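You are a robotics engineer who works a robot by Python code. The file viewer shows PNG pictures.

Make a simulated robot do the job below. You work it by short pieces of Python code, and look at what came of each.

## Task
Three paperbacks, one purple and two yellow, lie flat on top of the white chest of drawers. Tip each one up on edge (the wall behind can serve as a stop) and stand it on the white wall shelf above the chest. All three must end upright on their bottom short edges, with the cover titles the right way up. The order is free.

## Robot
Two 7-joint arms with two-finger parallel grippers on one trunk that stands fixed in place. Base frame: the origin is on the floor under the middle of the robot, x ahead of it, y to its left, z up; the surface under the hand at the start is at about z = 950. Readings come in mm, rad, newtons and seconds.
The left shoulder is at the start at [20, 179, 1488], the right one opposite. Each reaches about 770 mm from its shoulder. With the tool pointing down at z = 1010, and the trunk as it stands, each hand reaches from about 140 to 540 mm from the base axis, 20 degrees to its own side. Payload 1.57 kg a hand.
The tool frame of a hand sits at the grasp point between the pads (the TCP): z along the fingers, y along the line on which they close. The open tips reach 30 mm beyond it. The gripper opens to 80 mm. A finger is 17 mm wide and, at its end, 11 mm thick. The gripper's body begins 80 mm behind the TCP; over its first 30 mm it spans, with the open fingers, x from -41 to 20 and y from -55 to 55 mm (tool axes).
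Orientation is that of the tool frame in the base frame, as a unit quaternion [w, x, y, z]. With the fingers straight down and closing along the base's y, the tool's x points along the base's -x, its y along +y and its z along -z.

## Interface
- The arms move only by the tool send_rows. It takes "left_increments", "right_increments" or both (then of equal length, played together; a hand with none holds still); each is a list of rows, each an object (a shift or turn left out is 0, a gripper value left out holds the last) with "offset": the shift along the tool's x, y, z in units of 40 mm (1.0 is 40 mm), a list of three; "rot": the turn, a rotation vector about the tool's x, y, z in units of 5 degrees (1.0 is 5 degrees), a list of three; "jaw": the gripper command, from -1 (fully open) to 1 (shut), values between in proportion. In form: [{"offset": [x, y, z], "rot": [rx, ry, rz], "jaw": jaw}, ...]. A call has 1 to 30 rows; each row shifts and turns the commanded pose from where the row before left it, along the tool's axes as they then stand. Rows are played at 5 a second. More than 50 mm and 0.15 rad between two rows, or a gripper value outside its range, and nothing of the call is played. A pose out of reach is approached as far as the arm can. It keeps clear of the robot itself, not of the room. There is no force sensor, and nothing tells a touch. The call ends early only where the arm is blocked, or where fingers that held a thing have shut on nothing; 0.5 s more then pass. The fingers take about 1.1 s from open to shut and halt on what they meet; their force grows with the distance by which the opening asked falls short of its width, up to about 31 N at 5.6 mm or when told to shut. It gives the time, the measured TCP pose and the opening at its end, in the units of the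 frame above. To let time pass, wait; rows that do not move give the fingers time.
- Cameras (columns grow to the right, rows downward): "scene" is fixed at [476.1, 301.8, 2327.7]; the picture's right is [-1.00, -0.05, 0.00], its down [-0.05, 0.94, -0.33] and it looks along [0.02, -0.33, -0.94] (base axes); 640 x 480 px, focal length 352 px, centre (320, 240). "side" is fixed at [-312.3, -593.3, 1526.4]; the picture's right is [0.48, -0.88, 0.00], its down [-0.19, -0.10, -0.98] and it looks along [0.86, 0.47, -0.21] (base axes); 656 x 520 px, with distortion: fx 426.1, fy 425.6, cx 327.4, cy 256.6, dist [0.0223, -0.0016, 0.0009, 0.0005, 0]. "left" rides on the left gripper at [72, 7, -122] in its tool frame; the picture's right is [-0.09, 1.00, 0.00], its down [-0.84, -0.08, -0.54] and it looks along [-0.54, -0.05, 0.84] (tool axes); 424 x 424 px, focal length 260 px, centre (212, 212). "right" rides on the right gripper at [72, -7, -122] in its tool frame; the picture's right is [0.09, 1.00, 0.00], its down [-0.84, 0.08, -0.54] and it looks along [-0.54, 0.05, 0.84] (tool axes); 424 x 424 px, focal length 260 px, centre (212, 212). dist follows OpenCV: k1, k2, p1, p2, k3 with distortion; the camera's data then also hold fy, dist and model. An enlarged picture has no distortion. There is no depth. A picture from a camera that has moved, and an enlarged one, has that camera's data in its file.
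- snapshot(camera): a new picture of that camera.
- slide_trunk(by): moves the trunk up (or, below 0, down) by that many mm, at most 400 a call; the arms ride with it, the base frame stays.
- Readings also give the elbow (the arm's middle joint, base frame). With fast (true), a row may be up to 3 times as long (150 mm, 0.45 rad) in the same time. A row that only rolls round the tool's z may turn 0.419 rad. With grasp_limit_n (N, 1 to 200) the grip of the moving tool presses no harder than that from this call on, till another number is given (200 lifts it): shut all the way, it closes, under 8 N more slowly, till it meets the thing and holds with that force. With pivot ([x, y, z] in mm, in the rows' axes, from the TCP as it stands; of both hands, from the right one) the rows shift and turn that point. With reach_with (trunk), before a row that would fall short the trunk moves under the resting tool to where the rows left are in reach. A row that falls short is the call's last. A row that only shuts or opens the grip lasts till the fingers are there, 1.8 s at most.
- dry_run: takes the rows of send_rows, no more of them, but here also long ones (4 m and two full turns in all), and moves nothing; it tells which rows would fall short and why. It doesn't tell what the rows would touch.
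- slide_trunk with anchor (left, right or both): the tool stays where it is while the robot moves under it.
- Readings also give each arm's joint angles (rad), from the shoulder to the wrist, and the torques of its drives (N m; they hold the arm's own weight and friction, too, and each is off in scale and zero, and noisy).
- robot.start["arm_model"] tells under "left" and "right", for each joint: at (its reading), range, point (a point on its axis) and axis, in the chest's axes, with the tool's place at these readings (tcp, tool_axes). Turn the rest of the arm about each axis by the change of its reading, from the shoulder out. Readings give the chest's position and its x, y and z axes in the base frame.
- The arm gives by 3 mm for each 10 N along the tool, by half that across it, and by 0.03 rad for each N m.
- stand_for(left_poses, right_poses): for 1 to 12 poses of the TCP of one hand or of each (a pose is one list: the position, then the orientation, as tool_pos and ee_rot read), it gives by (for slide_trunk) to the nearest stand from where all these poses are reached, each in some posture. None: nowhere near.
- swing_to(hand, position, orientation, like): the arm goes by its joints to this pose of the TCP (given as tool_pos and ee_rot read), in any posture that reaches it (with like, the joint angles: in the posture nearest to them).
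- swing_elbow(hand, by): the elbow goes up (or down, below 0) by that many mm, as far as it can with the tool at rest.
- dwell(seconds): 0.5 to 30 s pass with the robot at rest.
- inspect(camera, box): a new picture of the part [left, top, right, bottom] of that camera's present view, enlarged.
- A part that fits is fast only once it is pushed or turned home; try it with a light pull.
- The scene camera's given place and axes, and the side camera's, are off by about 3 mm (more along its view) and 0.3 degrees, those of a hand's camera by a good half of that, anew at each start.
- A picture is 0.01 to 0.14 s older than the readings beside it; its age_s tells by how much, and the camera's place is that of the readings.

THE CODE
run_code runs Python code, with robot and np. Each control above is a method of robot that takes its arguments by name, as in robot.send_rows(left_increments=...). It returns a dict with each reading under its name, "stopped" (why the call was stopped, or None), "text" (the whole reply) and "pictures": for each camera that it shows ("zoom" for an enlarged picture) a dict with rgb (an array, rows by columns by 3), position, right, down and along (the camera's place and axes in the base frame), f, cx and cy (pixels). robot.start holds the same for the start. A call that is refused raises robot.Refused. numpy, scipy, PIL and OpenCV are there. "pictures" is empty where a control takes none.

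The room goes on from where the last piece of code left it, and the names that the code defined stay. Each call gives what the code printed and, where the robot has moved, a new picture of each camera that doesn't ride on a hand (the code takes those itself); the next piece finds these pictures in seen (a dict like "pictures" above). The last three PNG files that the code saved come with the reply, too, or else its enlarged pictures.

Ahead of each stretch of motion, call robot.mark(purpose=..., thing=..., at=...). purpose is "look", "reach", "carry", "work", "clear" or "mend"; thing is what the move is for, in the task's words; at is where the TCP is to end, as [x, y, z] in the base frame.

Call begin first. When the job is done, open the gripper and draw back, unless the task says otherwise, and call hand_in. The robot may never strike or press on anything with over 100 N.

Request:
begin()

```text
The code runs in /workdir/runs/start0.
clock: 0.0
left_tool_pos: [265.5, 78.2, 1686.5]
left_ee_rot: [0.0, 0.0, 1.0, 0.0]
left_width: 80.0
left_joint angles: [2.885, 0.323, -2.08, 1.25, -0.422, 2.011, -2.283]
left_joint torques: [5.38, 0.18, 1.59, -3.34, -0.01, 0.05, -0.04]
left_elbow: [106.7, 247.0, 1757.3]
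right_tool_pos: [351.0, -257.9, 1621.4]
right_ee_rot: [0.002, 0.0, 1.0, 0.001]
right_width: 79.8
right_joint angles: [-0.379, 2.477, 0.859, 1.281, 2.349, -1.974, 0.443]
right_joint torques: [12.39, 3.63, 5.08, -2.68, 0.04, -0.05, -0.05]
right_elbow: [125.0, -340.4, 1707.0]
trunk travel left (down, up): [-541.0, 29.0]
chest position: [0.2, -0.5, 1486.9]
chest axes: [[1.0, -0.0002, 0.0], [0.0002, 1.0, 0.0], [0.0, 0.0, 1.0]]
at 0 s; pictures: scene, side
```

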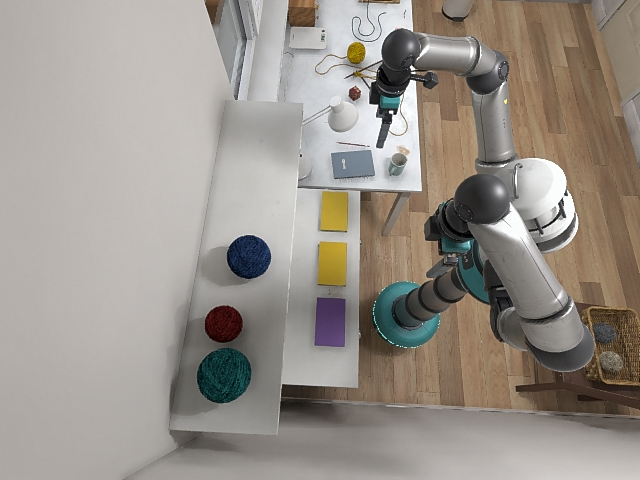

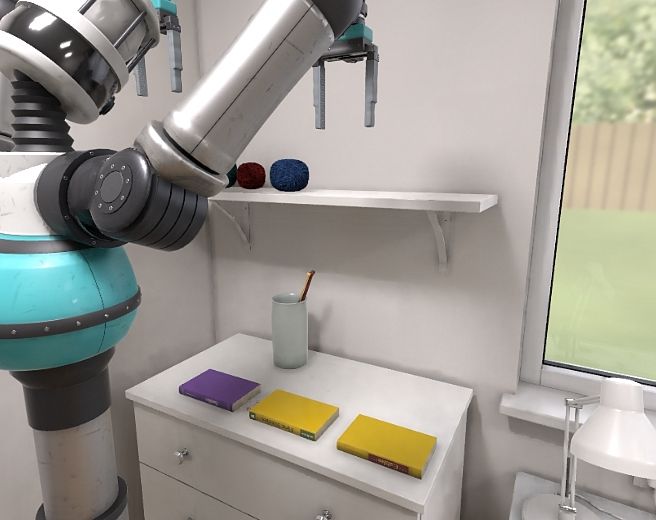

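```python
print(robot.start.keys())
print(robot.start['arm_model'])
for k,v in robot.start['pictures'].items():
    print(k,{a:b for a,b in v.items() if a!='rgb'})
from PIL import Image
def save(p,name):
    Image.fromarray(np.asarray(p['rgb']).astype(np.uint8)).save(name)
z1=robot.inspect(camera='side',box=[160,340,460,500])['pictures']['zoom']; save(z1,'z1.png')
z2=robot.inspect(camera='scene',box=[260,180,410,400])['pictures']['zoom']; save(z2,'z2.png')
print({a:b for a,b in z1.items() if a!='rgb'},z1['rgb'].shape)
print({a:b for a,b in z2.items() if a!='rgb'},z2['rgb'].shape)
```

```text
dict_keys(['stopped', 'text', 'clock', 'left_tool_pos', 'left_ee_rot', 'left_width', 'left_joint angles', 'left_joint torques', 'left_elbow', 'right_tool_pos', 'right_ee_rot', 'right_width', 'right_joint angles', 'right_joint torques', 'right_elbow', 'trunk travel left (down, up)', 'chest position', 'chest axes', 'pictures', 'arm_model'])
{'left': {'at': [2.8852, 0.32201, -2.08131, 1.24948, -0.4222, 2.00992, -2.28219], 'range': [[-1.15192, 2.96706], [-0.40143, 2.56563], [-2.56563, 2.56563], [0.03491, 2.51327], [-2.86234, 2.86234], [-2.00713, 2.00713], [-3.00197, 3.00197]], 'point': [[20.0, 113.2, 0.0], [20.0, 179.2, 0.0], [41.0, 206.9, 80.2], [105.4, 248.0, 271.2], [157.9, 204.9, 331.2], [265.8, 79.6, 409.0], [265.9, 79.6, 354.0]], 'axis': [[0.0, -1.0, 0.0], [-0.9673, 0.0, 0.2536], [-0.2406, -0.3165, -0.9176], [0.8048, 0.4634, -0.3709], [-0.5908, 0.6854, -0.4256], [0.7574, 0.6529, -0.0001], [-0.0003, 0.0005, 1.0]], 'slides': [False, False, False, False, False, False, False], 'tcp': [265.9, 79.5, 199.0], 'tool_axes': [[-1.0, 0.0, -0.0003], [0.0, 1.0, -0.0005], [0.0003, -0.0005, -1.0]]}, 'right': {'at': [-0.37821, 2.47592, 0.85818, 1.28037, 2.34921, -1.97467, 0.44262], 'range': [[-1.15192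, 2.96706], [-0.40143, 2.56563], [-2.56563, 2.56563], [0.03491, 2.51327], [-2.86234, 2.86234], [-2.00713, 2.00713], [-3.00197, 3.00197]], 'point': [[20.0, -113.2, 0.0], [20.0, -179.2, 0.0], [45.4, -233.2, 63.9], [126.7, -342.2, 218.3], [199.7, -329.9, 270.5], [351.5, -258.0, 342.5], [351.5, -258.0, 287.5]], 'axis': [[0.0, -1.0, 0.0], [-0.9293, 0.0, 0.3693], [0.2904, -0.6175, 0.7309], [-0.5541, 0.5142, 0.6546], [0.8306, 0.3933, 0.3941], [0.4281, -0.9037, -0.0003], [0.0009, 0.0008, -1.0]], 'slides': [False, False, False, False, False, False, False], 'tcp': [351.7, -257.9, 132.5], 'tool_axes': [[-1.0, 0.0003, -0.0009], [0.0003, 1.0, 0.0008], [0.0009, 0.0008, -1.0]]}}
scene {'position': array([ 476.1,  301.8, 2327.7]), 'right': array([-0.9988, -0.0493,  0.    ]), 'down': array([-0.0465,  0.9416, -0.3335]), 'along': array([ 0.0164, -0.3331, -0.9427]), 'f': 351.9, 'cx': 320.0, 'cy': 240.0, 'age_s': 0.06}
right {'position': array([ 279.2, -265.1, 1742.1]), 'right': array([-9.180e-02,  9.958e-01,  2.000e-04]), 'down': array([0.8376, 0.0772, 0.5407]), 'along': array([ 0.5385,  0.0498, -0.8411]), 'f': 260.5, 'cx': 212.0, 'cy': 212.0, 'age_s': 0.045}
left {'position': array([ 193.4,   85.4, 1806.9]), 'right': array([ 9.310e-02,  9.956e-01, -6.000e-04]), 'down': array([ 0.8359, -0.0778,  0.5433]), 'along': array([ 0.5408, -0.0511, -0.8396]), 'f': 260.5, 'cx': 212.0, 'cy': 212.0, 'age_s': 0.042}
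side {'position': array([-312.3, -593.3, 1526.4]), 'right': array([ 0.4832, -0.8755,  0.    ]), 'down': array([-0.1862, -0.1028, -0.9771]), 'along': array([ 0.8555,  0.4721, -0.2127]), 'f': 426.1, 'cx': 327.4, 'cy': 256.6, 'fy': 425.6, 'dist': array([ 0.0223, -0.0016,  0.0009,  0.0005,  0.    ]), 'model': 'radial', 'age_s': 0.073}
{'position': array([-312.3, -593.3, 1526.4]), 'right': array([ 0.4832, -0.8755,  0.    ]), 'down': array([-0.1862, -0.1028, -0.9771]), 'along': array([ 0.8555,  0.4721, -0.2127]), 'f': 935.4, 'cx': 366.0, 'cy': -57.5, 'age_s': 0.073} (521, 656, 3)
{'position': array([ 476.1,  301.8, 2327.7]), 'right': array([-0.9988, -0.0493,  0.    ]), 'down': array([-0.0465,  0.9416, -0.3335]), 'along': array([ 0.0164, -0.3331, -0.9427]), 'f': 767.7, 'cx': 287.3, 'cy': 130.9, 'age_s': 0.06} (480, 640, 3)
at 0 s; pictures: z1.png, z2.png
```

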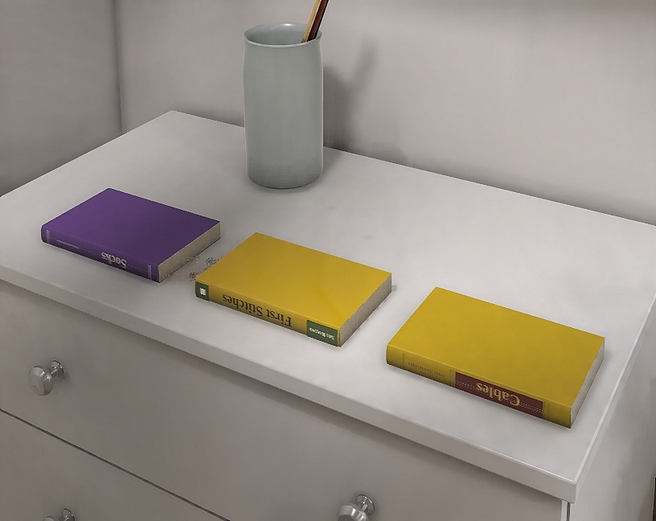

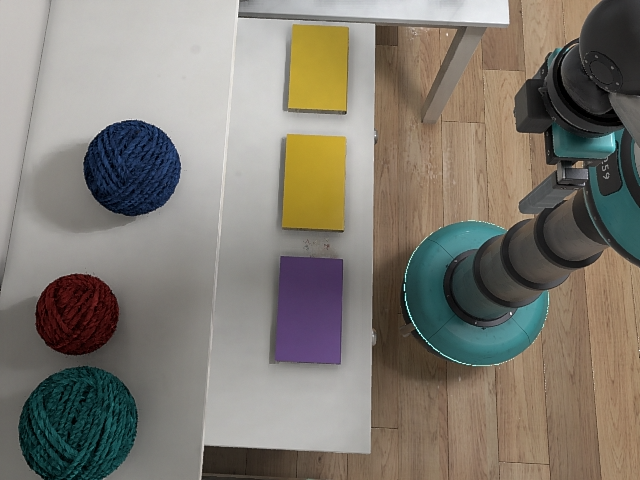

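```python
Z={}
def zoom(cam,box,name):
    z=robot.inspect(camera=cam,box=box)['pictures']['zoom']; Z[name]=z; save(z,name+'.png'); 
    print(name,z['f'],z['cx'],z['cy'],z['rgb'].shape); return z
zoom('side',[170,345,280,432],'sP')
zoom('side',[240,370,350,457],'sM')
zoom('side',[332,400,442,487],'sR')
```

```text
sP 2550.2 938.6 -526.0 (521, 656, 3)
sM 2548.4 521.2 -674.3 (521, 656, 3)
sR 2552.1 -26.9 -852.7 (521, 656, 3)
at 0 s; pictures: sP.png, sM.png, sR.png
```

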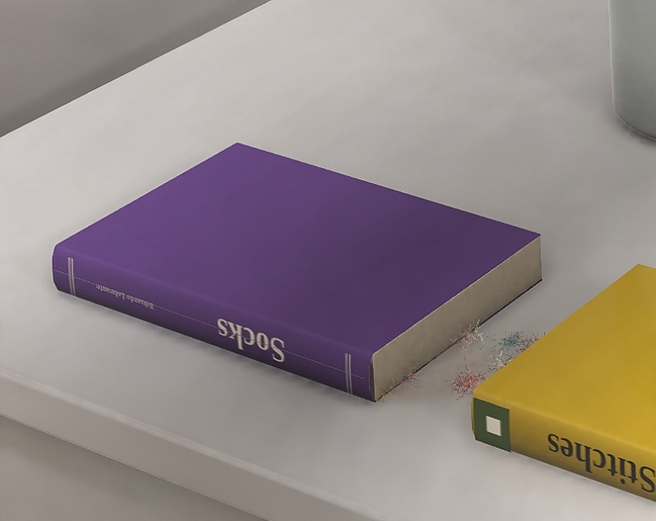

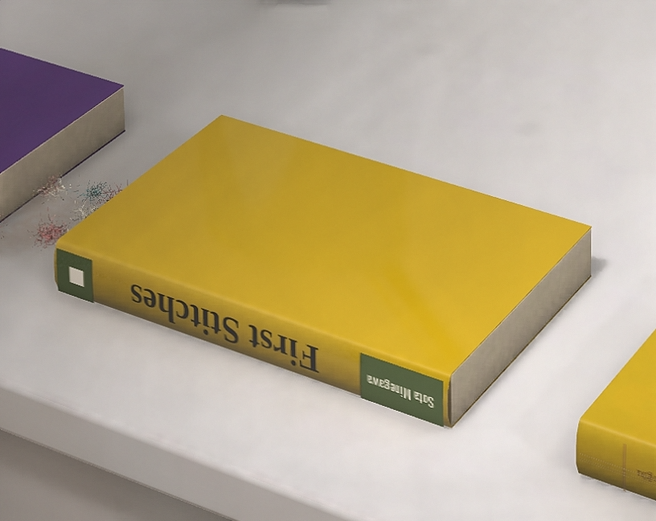

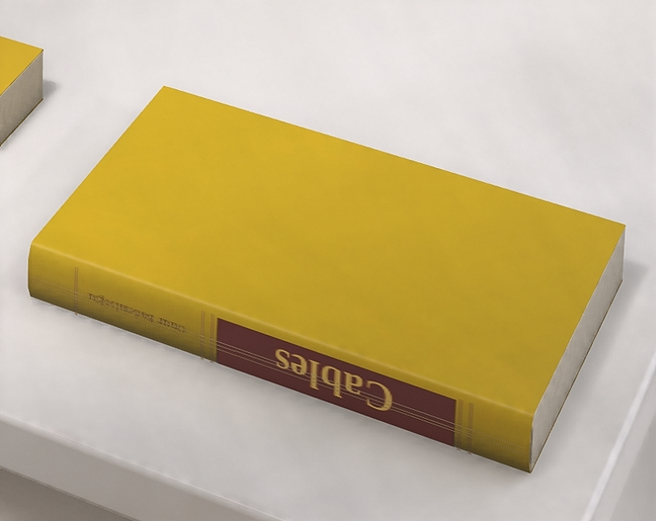

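```python
zoom('scene',[277,282,383,362],'cP')
zoom('scene',[277,224,383,304],'cM')
zoom('scene',[277,172,383,252],'cR')
```

```text
cP 2111.2 260.0 -252.0 (480, 640, 3)
cM 2111.2 260.0 96.0 (480, 640, 3)
cR 2111.2 260.0 408.0 (480, 640, 3)
at 0 s; pictures: cP.png, cM.png, cR.png
```

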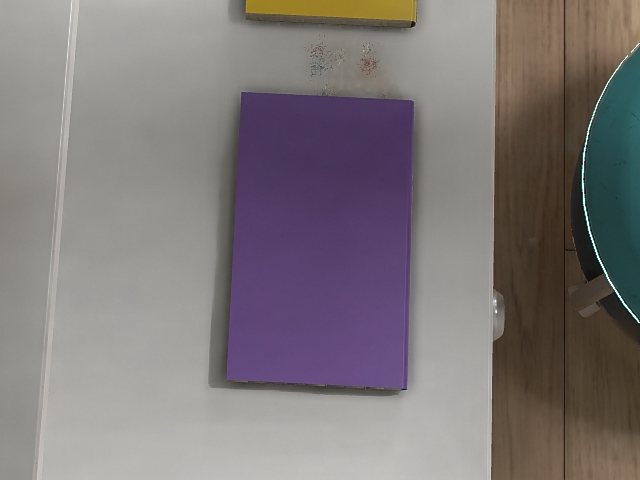

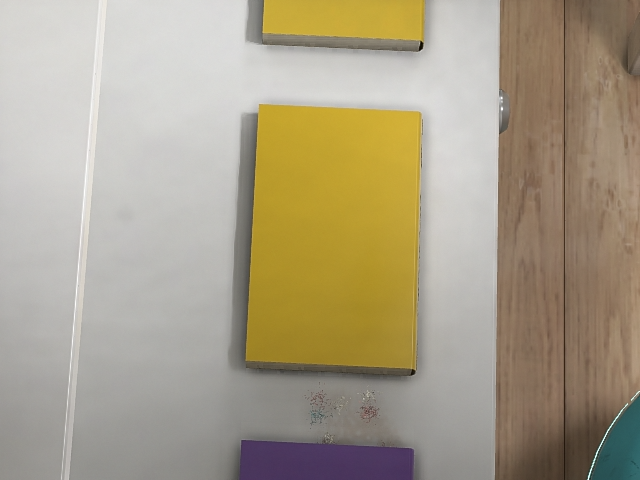

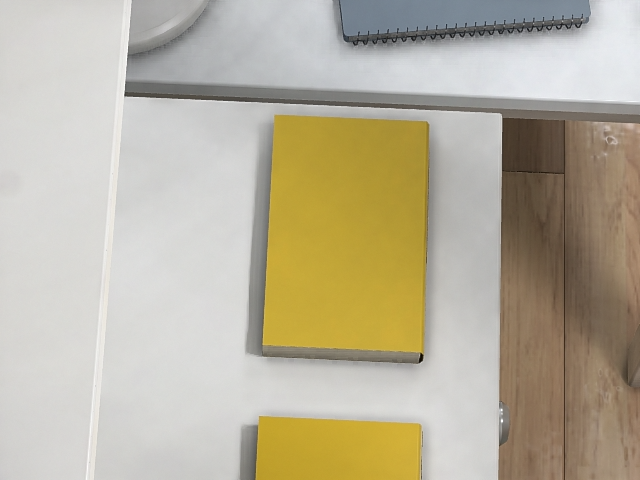

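```python
L0=robot.snapshot(camera='left')['pictures']['left']; R0=robot.snapshot(camera='right')['pictures']['right']
def saveb(p,name,s=2):
    im=Image.fromarray(np.asarray(p['rgb']).astype(np.uint8)); im.resize((im.width*s,im.height*s),Image.LANCZOS).save(name)
saveb(L0,'L0.png');saveb(R0,'R0.png')
zoom('side',[200,130,520,384],'sS')
```

```text
sS 874.7 261.8 259.8 (521, 656, 3)
at 0 s; pictures: L0.png, R0.png, sS.png
```

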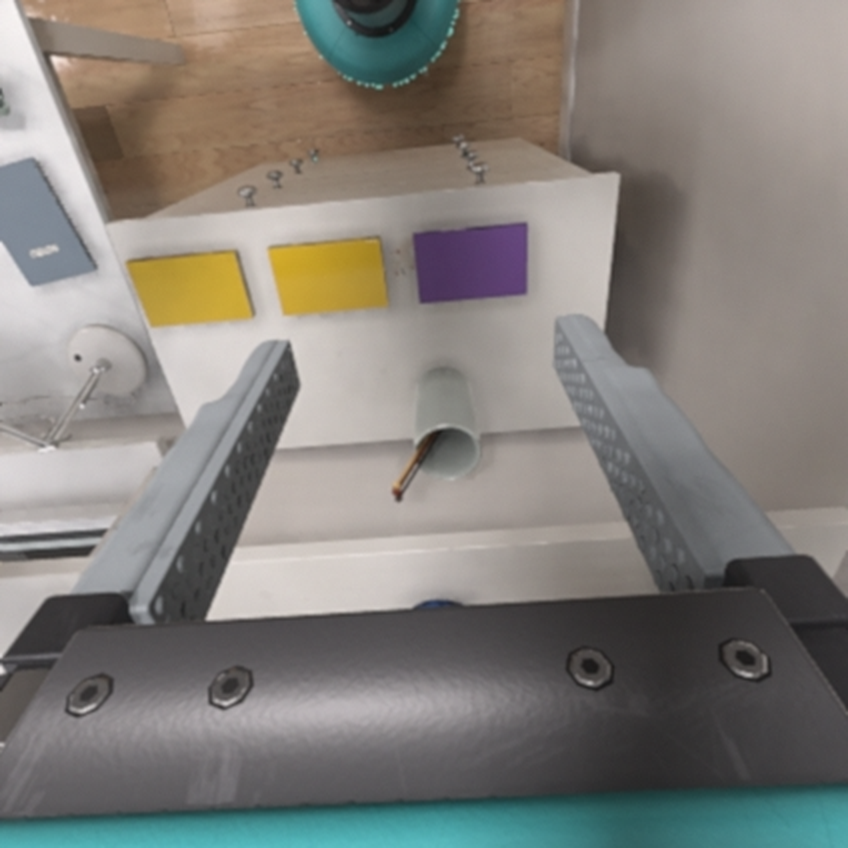

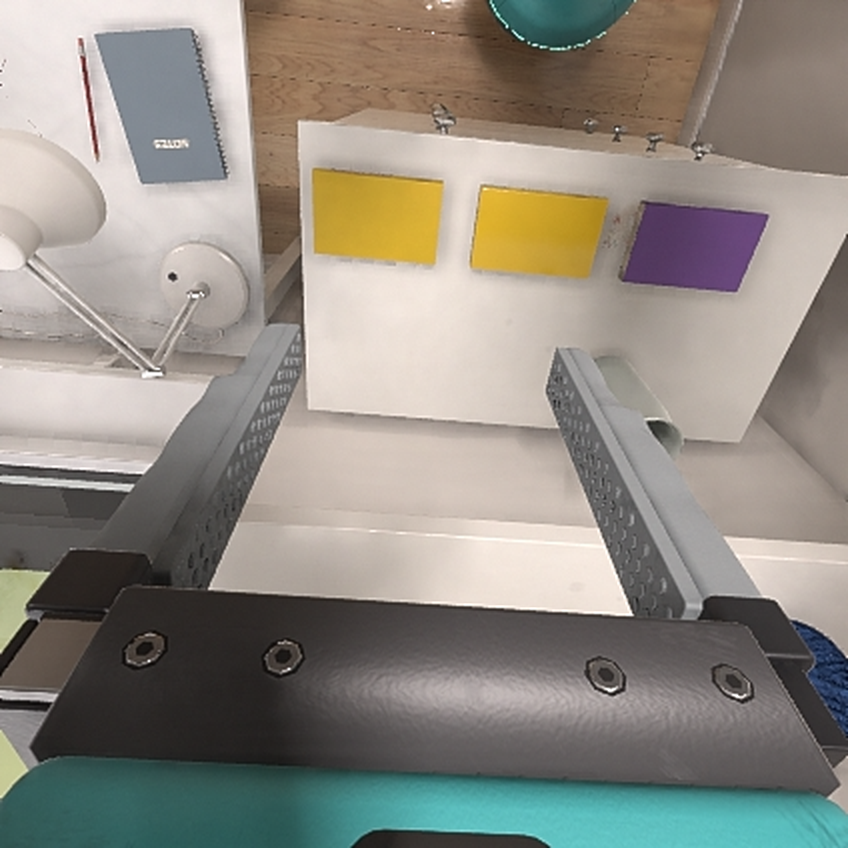

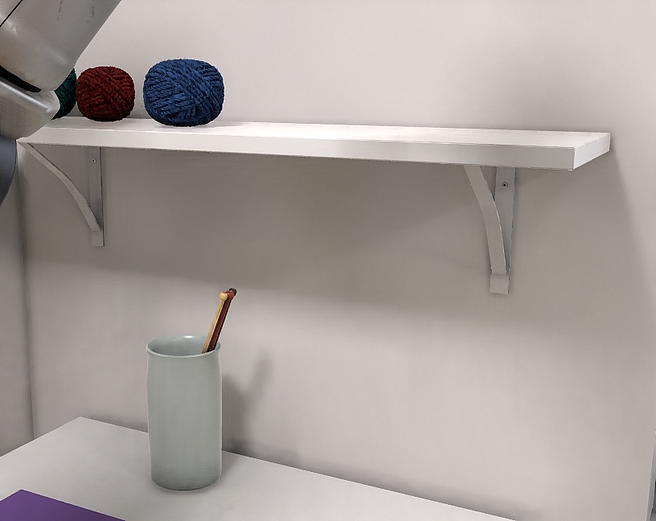

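```python
import cv2
np.set_printoptions(precision=1,suppress=True,linewidth=160)
def ray(p,u,v):
    if 'dist' in p:
        K=np.array([[p['f'],0,p['cx']],[0,p['fy'],p['cy']],[0,0,1]])
        x,y=cv2.undistortPoints(np.array([[[u,v]]],float),K,np.array(p['dist']))[0,0]
    else: x=(u-p['cx'])/p['f'];y=(v-p['cy'])/p['f']
    d=np.array(p['right'])*x+np.array(p['down'])*y+np.array(p['along'])
    return np.array(p['position'],float),d/np.linalg.norm(d)
def onplane(p,u,v,val,ax=2):
    o,d=ray(p,u,v);return o+d*(val-o[ax])/d[ax]
def tri(*obs):
    A=np.zeros((3,3));b=np.zeros(3);R=[]
    for p,u,v in obs:
        o,d=ray(p,u,v);M=np.eye(3)-np.outer(d,d);A+=M;b+=M@o;R.append((o,M))
    X=np.linalg.solve(A,b);return X,np.array([np.linalg.norm(M@(X-o)) for o,M in R])
def proj(p,X):
    X=np.atleast_2d(X)-np.array(p['position']);x=X@p['right'];y=X@p['down'];z=X@p['along']
    x=x/z;y=y/z
    if 'dist' in p:
        k1,k2,p1,p2,k3=p['dist'];r2=x*x+y*y;s=1+k1*r2+k2*r2*r2
        x,y=x*s+2*p1*x*y+p2*(r2+2*x*x),y*s+p1*(r2+2*y*y)+2*p2*x*y
    return np.c_[x*p['f']+p['cx'],y*p.get('fy',p['f'])+p['cy']]
SC=robot.start['pictures']['scene'];SD=robot.start['pictures']['side']
print('P back-left',tri((Z['sP'],238,142),(Z['cP'],226.5,380),(L0,527/2,293/2),(R0,738/2,291/2)))
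print('P back-right',tri((Z['sP'],540.5,234),(Z['cP'],241.5,92),(L0,421/2,303/2),(R0,626/2,283/2)))
print('M back-left',tri((Z['sM'],221,115),(Z['cM'],246,361),(L0,387/2,306/2),(R0,588/2,278/2)))
print('M back-right',tri((Z['sM'],591.5,226),(Z['cM'],259.5,104),(L0,283/2,315/2),(R0,474/2,269/2)))
print('R back-left',tri((Z['sR'],164,86),(Z['cR'],263,345),(L0,251/2,318/2),(R0,435/2,264/2)))
print('R back-right',tri((Z['sR'],625,225),(Z['cR'],275,115),(L0,150/2,326/2),(R0,314/2,254/2)))
for n,pts in dict(sP=[(541.5,281),(375,402),(57,290)],sM=[(591,275),(451,427),(58,291)],sR=[(622,282),(531,473),(31,297)]).items():
    print(n,[onplane(Z[n],u,v,950) for u,v in pts])
print('chest front right',tri((z1,575,484),(Z['cR'],501,113),(R0,299/2,121/2),(L0,107/2,223/2)))
print('chest front left',tri((SD,125.5,391),(z2,371,453),(L0,618/2,173/2)))
print('chest back left',tri((z1,171,111),(R0,740/2,442/2)))
print('chest back right',tri((SD,473,389),(R0,308/2,408/2)))
print('shelf front right',tri((Z['sS'],574,149),(SC,303,103)))
print('shelf back right',tri((Z['sS'],610,133),(SC,225,100)))
print('shelf front left',tri((Z['sS'],20,136),(SC,277,434)))
print('blue',tri((Z['sS'],184,92),(SC,249,257)))
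print('vase top',tri((Z['sS'],184,346),(L0,449/2,452/2)))
print('needle top',tri((Z['sS'],231,292),(L0,397/2,494/2)))
print('vase base front',onplane(Z['sS'],185,490,950))
```

```text
P back-left (array([496.9, 233. , 962.4]), array([2.1, 4.2, 4.8, 4.8]))
P back-right (array([497.7,  55.7, 963.8]), array([2.6, 2.6, 4.7, 5.9]))
M back-left (array([496.9,   0.4, 963.2]), array([0.4, 5. , 6.4, 3.2]))
M back-right (array([ 496.9, -176.4,  965. ]), array([2.2, 3.8, 7.3, 6.2]))
R back-left (array([ 496.3, -231.2,  964.5]), array([0.2, 6. , 7.7, 2.9]))
R back-right (array([ 496.4, -409. ,  964.3]), array([0.4, 5.7, 7.4, 2. ]))
sP [array([484.4,  42.7, 950. ]), array([378.4,  43.9, 950. ]), array([377.7, 220.7, 950. ])]
sM [array([ 486.7, -183.7,  950. ]), array([ 379.2, -183.2,  950. ]), array([377.2,  -7.5, 950. ])]
sR [array([ 485.4, -411.8,  950. ]), array([ 379.5, -411.4,  950. ]), array([ 378.6, -234.9,  950. ])]
chest front right (array([ 330.9, -429.3,  939.9]), array([1.3, 4.6, 1.8, 5.1]))
chest front left (array([331.6, 371.1, 937.8]), array([1.7, 3.4, 4.1]))
chest back left (array([781.2, 374.7, 937.1]), array([2.8, 2.8]))
chest back right (array([ 777.7, -429.6,  942. ]), array([2., 2.]))
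shelf front right (array([ 565.2, -449.2, 1452.2]), array([0., 0.]))
shelf back right (array([ 805.3, -449.1, 1452.3]), array([0.3, 0.3]))
shelf front left (array([ 613.2,  404.1, 1433.3]), array([69., 69.]))
blue (array([ 662.8,   61.5, 1497.4]), array([0.1, 0.1]))
vase top (array([ 677.8,   79.4, 1141.4]), array([0.3, 0.3]))
needle top (array([ 679.7,    1.1, 1230.5]), array([1.1, 1.1]))
vase base front [625.  47. 950.]
at 0 s; pictures: none, as the robot has not moved
```

```python
zoom('side',[410,350,520,437],'sB')
zoom('side',[410,170,520,280],'sS2')
zoom('right',[130,160,220,280],'rB')
```

```text
sB 2559.7 -493.5 -557.8 (521, 656, 3)
sS2 2017.7 -320.9 410.0 (521, 656, 3)
rB 920.4 342.7 183.7 (424, 424, 3)
at 0 s; pictures: sB.png, sS2.png, rB.png
```

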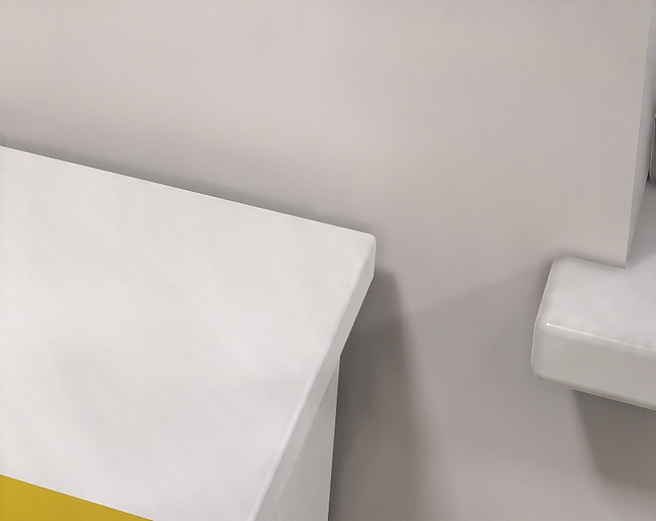

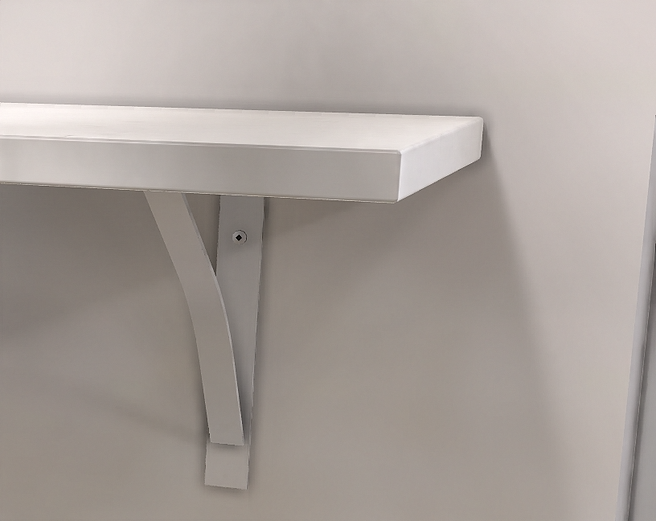

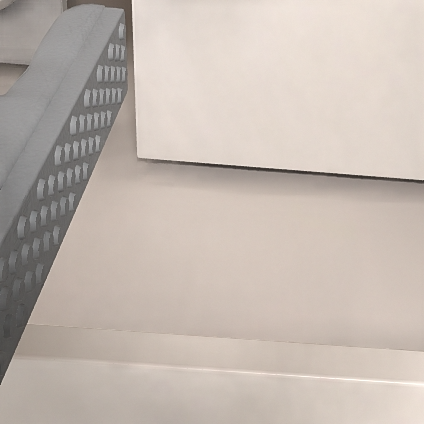

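```python
zoom('right',[330,170,424,280],'rB2')
zoom('left',[120,160,310,300],'lB')
zoom('side',[190,300,300,387],'sB2')
```

```text
rB2 1004.0 -393.2 161.9 (424, 424, 3)
lB 581.3 205.3 171.8 (424, 424, 3)
sB2 2546.4 819.2 -258.1 (521, 656, 3)
at 0 s; pictures: rB2.png, lB.png, sB2.png
```

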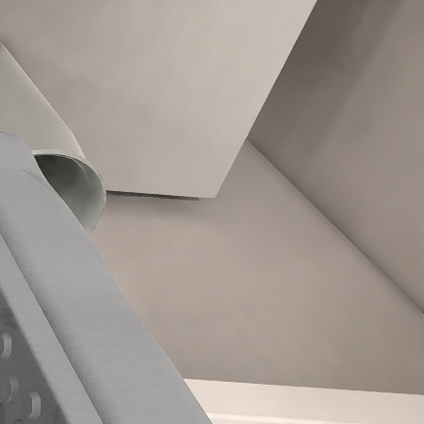

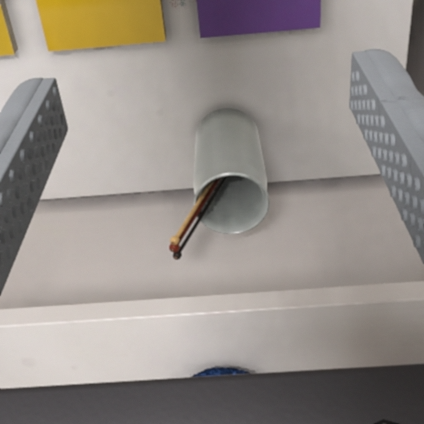

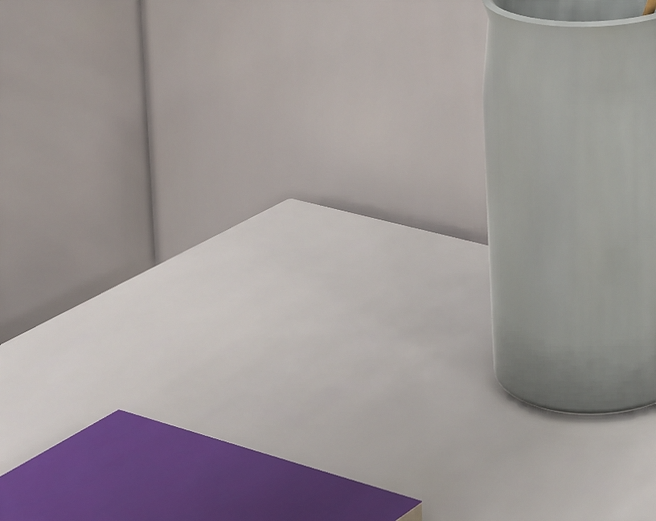

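```python
zoom('side',[290,50,400,137],'sFR')
zoom('side',[105,15,215,102],'sFL')
zoom('scene',[300,80,420,170],'cLamp')
print('lamp top',tri((SD,622,381),(SC,336,103),(R0,3/2,250/2)))
print('lamp shade',tri((SD,622,455),(SC,343,117)))
print('wall corner',onplane(Z['sB2'],150,130,803,0), onplane(Z['rB2'],335,228,803,0), tri((Z['sB2'],150,130),(Z['rB2'],335,228)))
```

```text
sFR 2544.6 223.2 1232.5 (521, 656, 3)
sFL 2559.7 1326.5 1443.9 (521, 656, 3)
cLamp 1876.6 106.7 853.3 (480, 640, 3)
lamp top (array([ 461.8, -694. , 1183.2]), array([7.2, 5.7, 1.5]))
lamp shade (array([ 427.4, -706.4, 1079.9]), array([2.5, 2.5]))
wall corner [803.  500.3 950.3] [803.  507.2 941.7] (array([794.9, 493.6, 954.6]), array([1., 1.]))
at 0 s; pictures: sFR.png, sFL.png, cLamp.png
```

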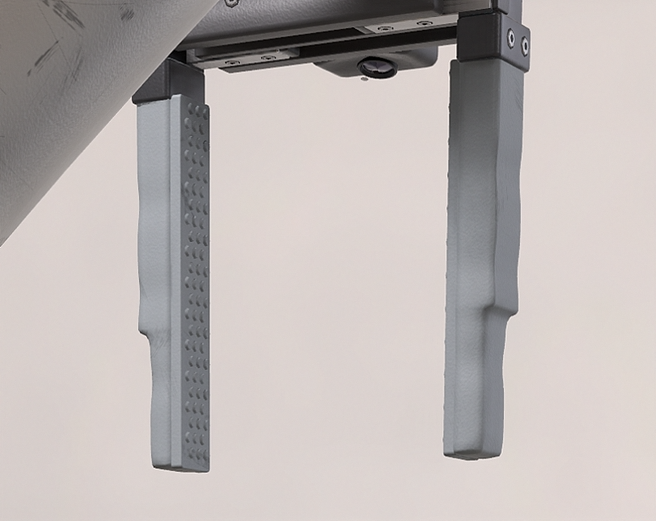

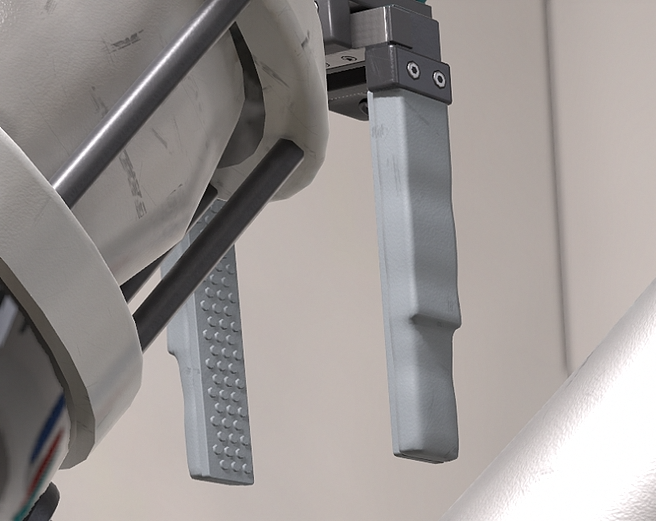

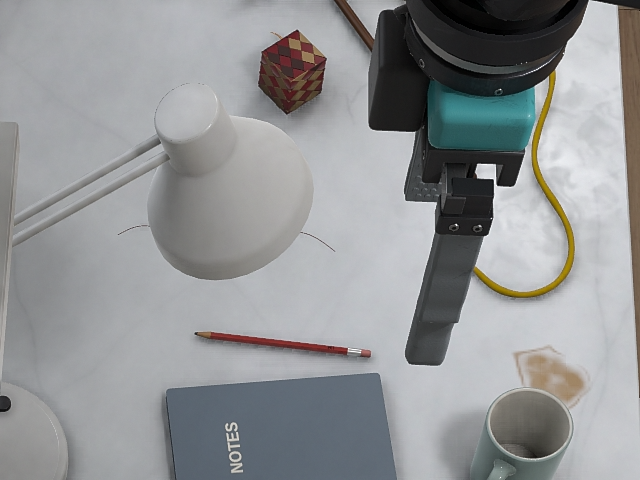

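```python
from scipy.spatial.transform import Rotation as Rot, Slerp
from scipy.optimize import least_squares
from scipy.ndimage import map_coordinates, gaussian_filter, gaussian_filter1d
def zq(cam,box,name):
    z=robot.inspect(camera=cam,box=box)['pictures']['zoom']; Z[name]=z; return z
zq('right',[150,70,230,150],'rR');zq('right',[228,75,308,155],'rM');zq('right',[305,80,390,165],'rP')
zq('left',[55,105,135,185],'lR');zq('left',[125,100,205,180],'lM');zq('left',[195,92,275,172],'lP')
def q2R(q): return Rot.from_quat([q[1],q[2],q[3],q[0]]).as_matrix()
def R2q(R): q=Rot.from_matrix(R).as_quat(); return [float(q[3]),float(q[0]),float(q[1]),float(q[2])]
def chroma(p):
    lab=cv2.cvtColor(np.asarray(p['rgb']).astype(np.uint8),cv2.COLOR_RGB2LAB).astype(float)
    return gaussian_filter(lab[...,2],0.8)
def edgepts(p,F,A,B,sign=0,search=25,n=12,t0=.12,t1=.88,inside=None):
    a,b=proj(p,np.array([A,B]));d=(b-a)/np.linalg.norm(b-a);nn=np.array([-d[1],d[0]])
    if inside is not None and (proj(p,inside)[0]-a)@nn<0: nn=-nn
    out=[];s=np.arange(-search,search+.01,.25)
    for t in np.linspace(t0,t1,n):
        c=a+(b-a)*t
        if not(3<c[0]<F.shape[1]-3 and 3<c[1]<F.shape[0]-3):continue
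        pr=np.mean([map_coordinates(F,[c[1]+s*nn[1]+k*d[1],c[0]+s*nn[0]+k*d[0]],order=1,mode='nearest') for k in range(-3,4)],0)
        g=gaussian_filter1d(pr,3,order=1); g=np.abs(g) if sign==0 else g*sign
        i=np.argmax(g[4:-4])+4; out.append(c+s[i]*nn+0.5)
    return np.array(out)
books0=dict(P=[388,497,56,233,963],M=[388,497,-176,0,964],R=[388,496.5,-409,-231,964.5])
def bedges(b):
    x0,x1,y0,y1,z=b
    return dict(fore=([x1,y0,z],[x1,y1,z]),top=([x0,y0,z],[x1,y0,z]),bot=([x0,y1,z],[x1,y1,z]))
OBS=[];tiles=[]
for k,b in books0.items():
    row=[]
    for c in 'scrl':
        p=Z[c+k];F=chroma(p);im=np.asarray(p['rgb']).astype(np.uint8).copy()
        cen=np.array([(b[0]+b[1])/2,(b[2]+b[3])/2,b[4]])
        for e,(A,B) in bedges(b).items():
            pts=edgepts(p,F,A,B,sign=-1 if k=='P' else 1,inside=cen,search=22)
            OBS.append((c,c+k,k,e,pts))
            for u,v in pts: cv2.circle(im,(int(u),int(v)),2,(255,0,0),-1)
        row.append(cv2.resize(im,(424,380)))
    tiles.append(np.hstack(row))
Image.fromarray(np.vstack(tiles)).save('e.png')
```

```text
at 0 s; pictures: e.png
```

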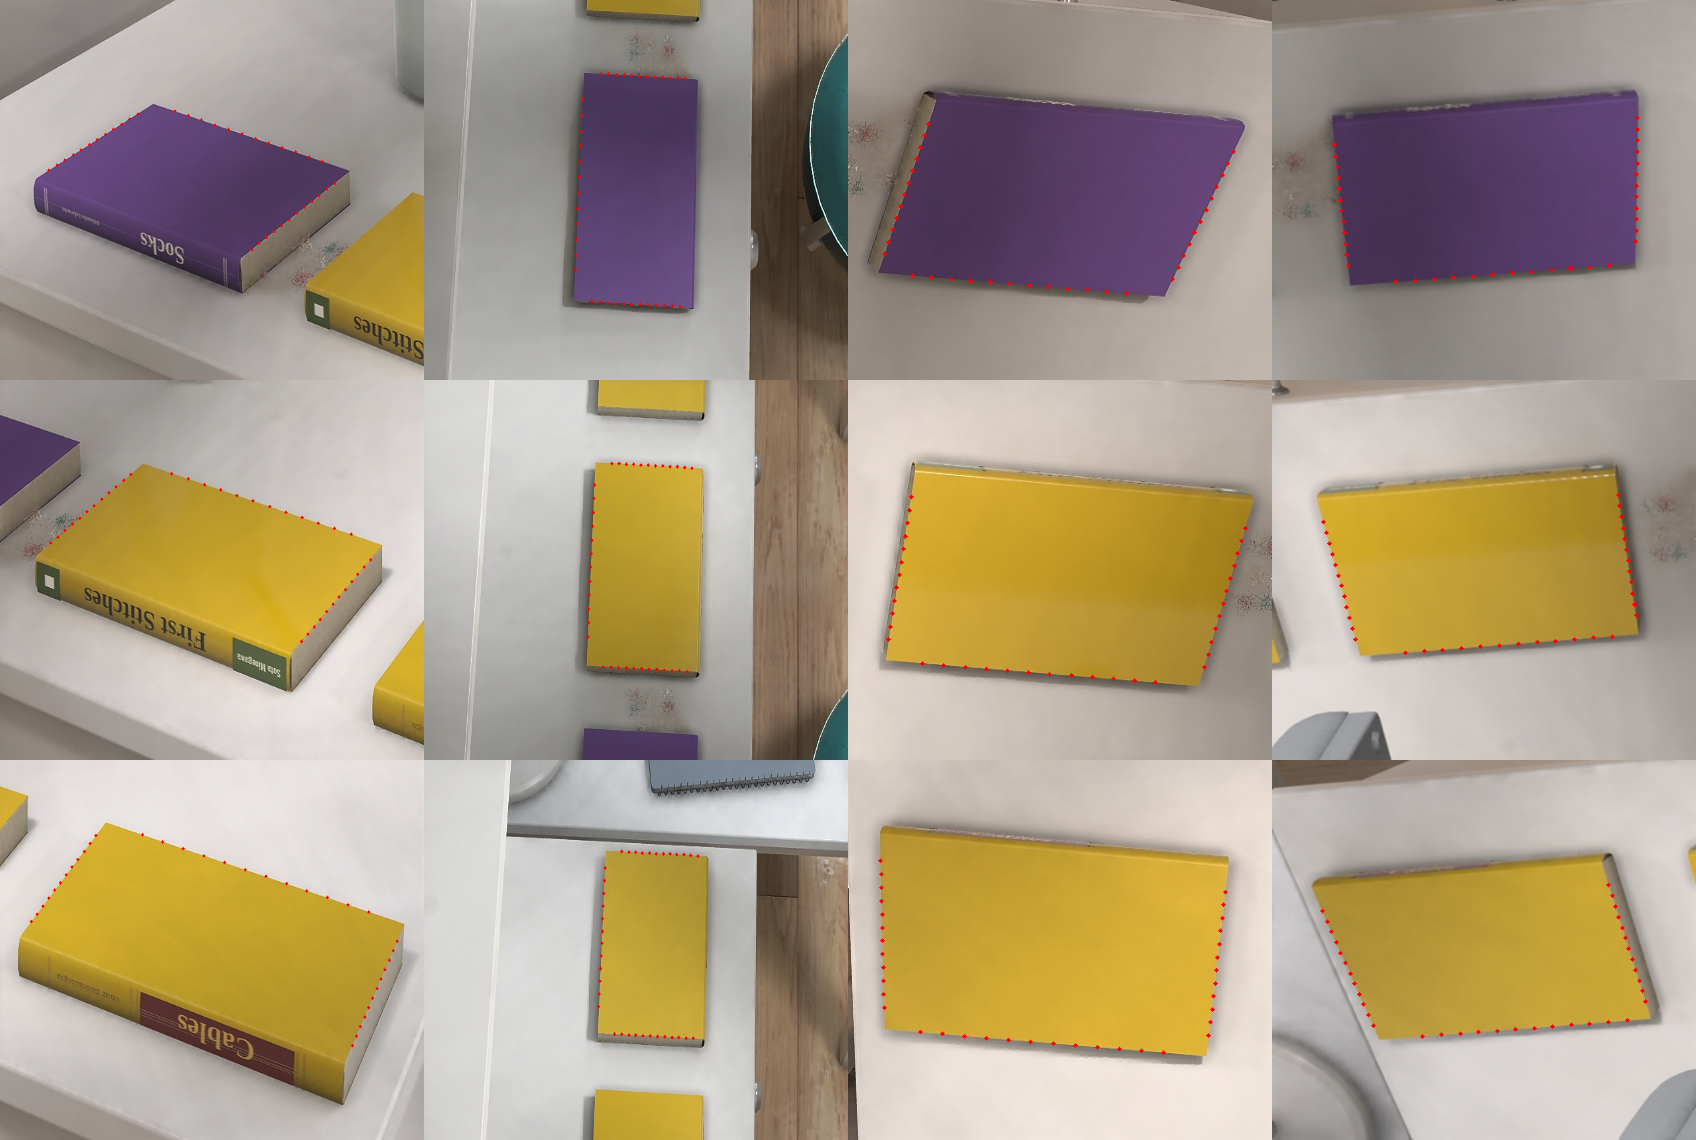

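```python
zq('right',[105,145,176,216],'rF1');zq('right',[250,155,321,226],'rF2')
zq('left',[105,150,176,221],'lF1');zq('left',[255,140,326,211],'lF2')
st=robot.start
def pose(h,s=None):
    s=s or st; return np.array(s[h+'_tool_pos'],float),q2R(s[h+'_ee_rot'])
row=[]
for n,h in [('rF1','right'),('rF2','right'),('lF1','left'),('lF2','left')]:
    p=Z[n];P,R=pose(h);im=cv2.resize(np.asarray(p['rgb']).astype(np.uint8),None,fx=2,fy=2)
    for sy in(-1,1):
        for sx in(-1,1):
            u,v=proj(p,P+R@np.array([8.5*sx,40*sy,30]))[0]
            if 0<u<424: print(n,sx,sy,round(2*u),round(2*v)); cv2.circle(im,(int(2*u),int(2*v)),3,(255,0,0),-1)
    row.append(im)
Image.fromarray(np.vstack([np.hstack(row[:2]),np.hstack(row[2:])])).save('e.png')
zoom('scene',[210,80,316,160],'cS')
zoom('scene',[160,350,300,455],'cS2')
```

```text
rF1 -1 -1 539 492
rF1 1 -1 527 196
rF2 -1 1 262 493
rF2 1 1 332 210
lF1 -1 -1 567 548
lF1 1 -1 496 266
lF2 -1 1 231 548
lF2 1 1 243 251
cS 2111.2 662.0 960.0 (480, 640, 3)
cS2 1608.5 731.4 -502.9 (480, 640, 3)
at 0 s; pictures: e.png, cS.png, cS2.png
```

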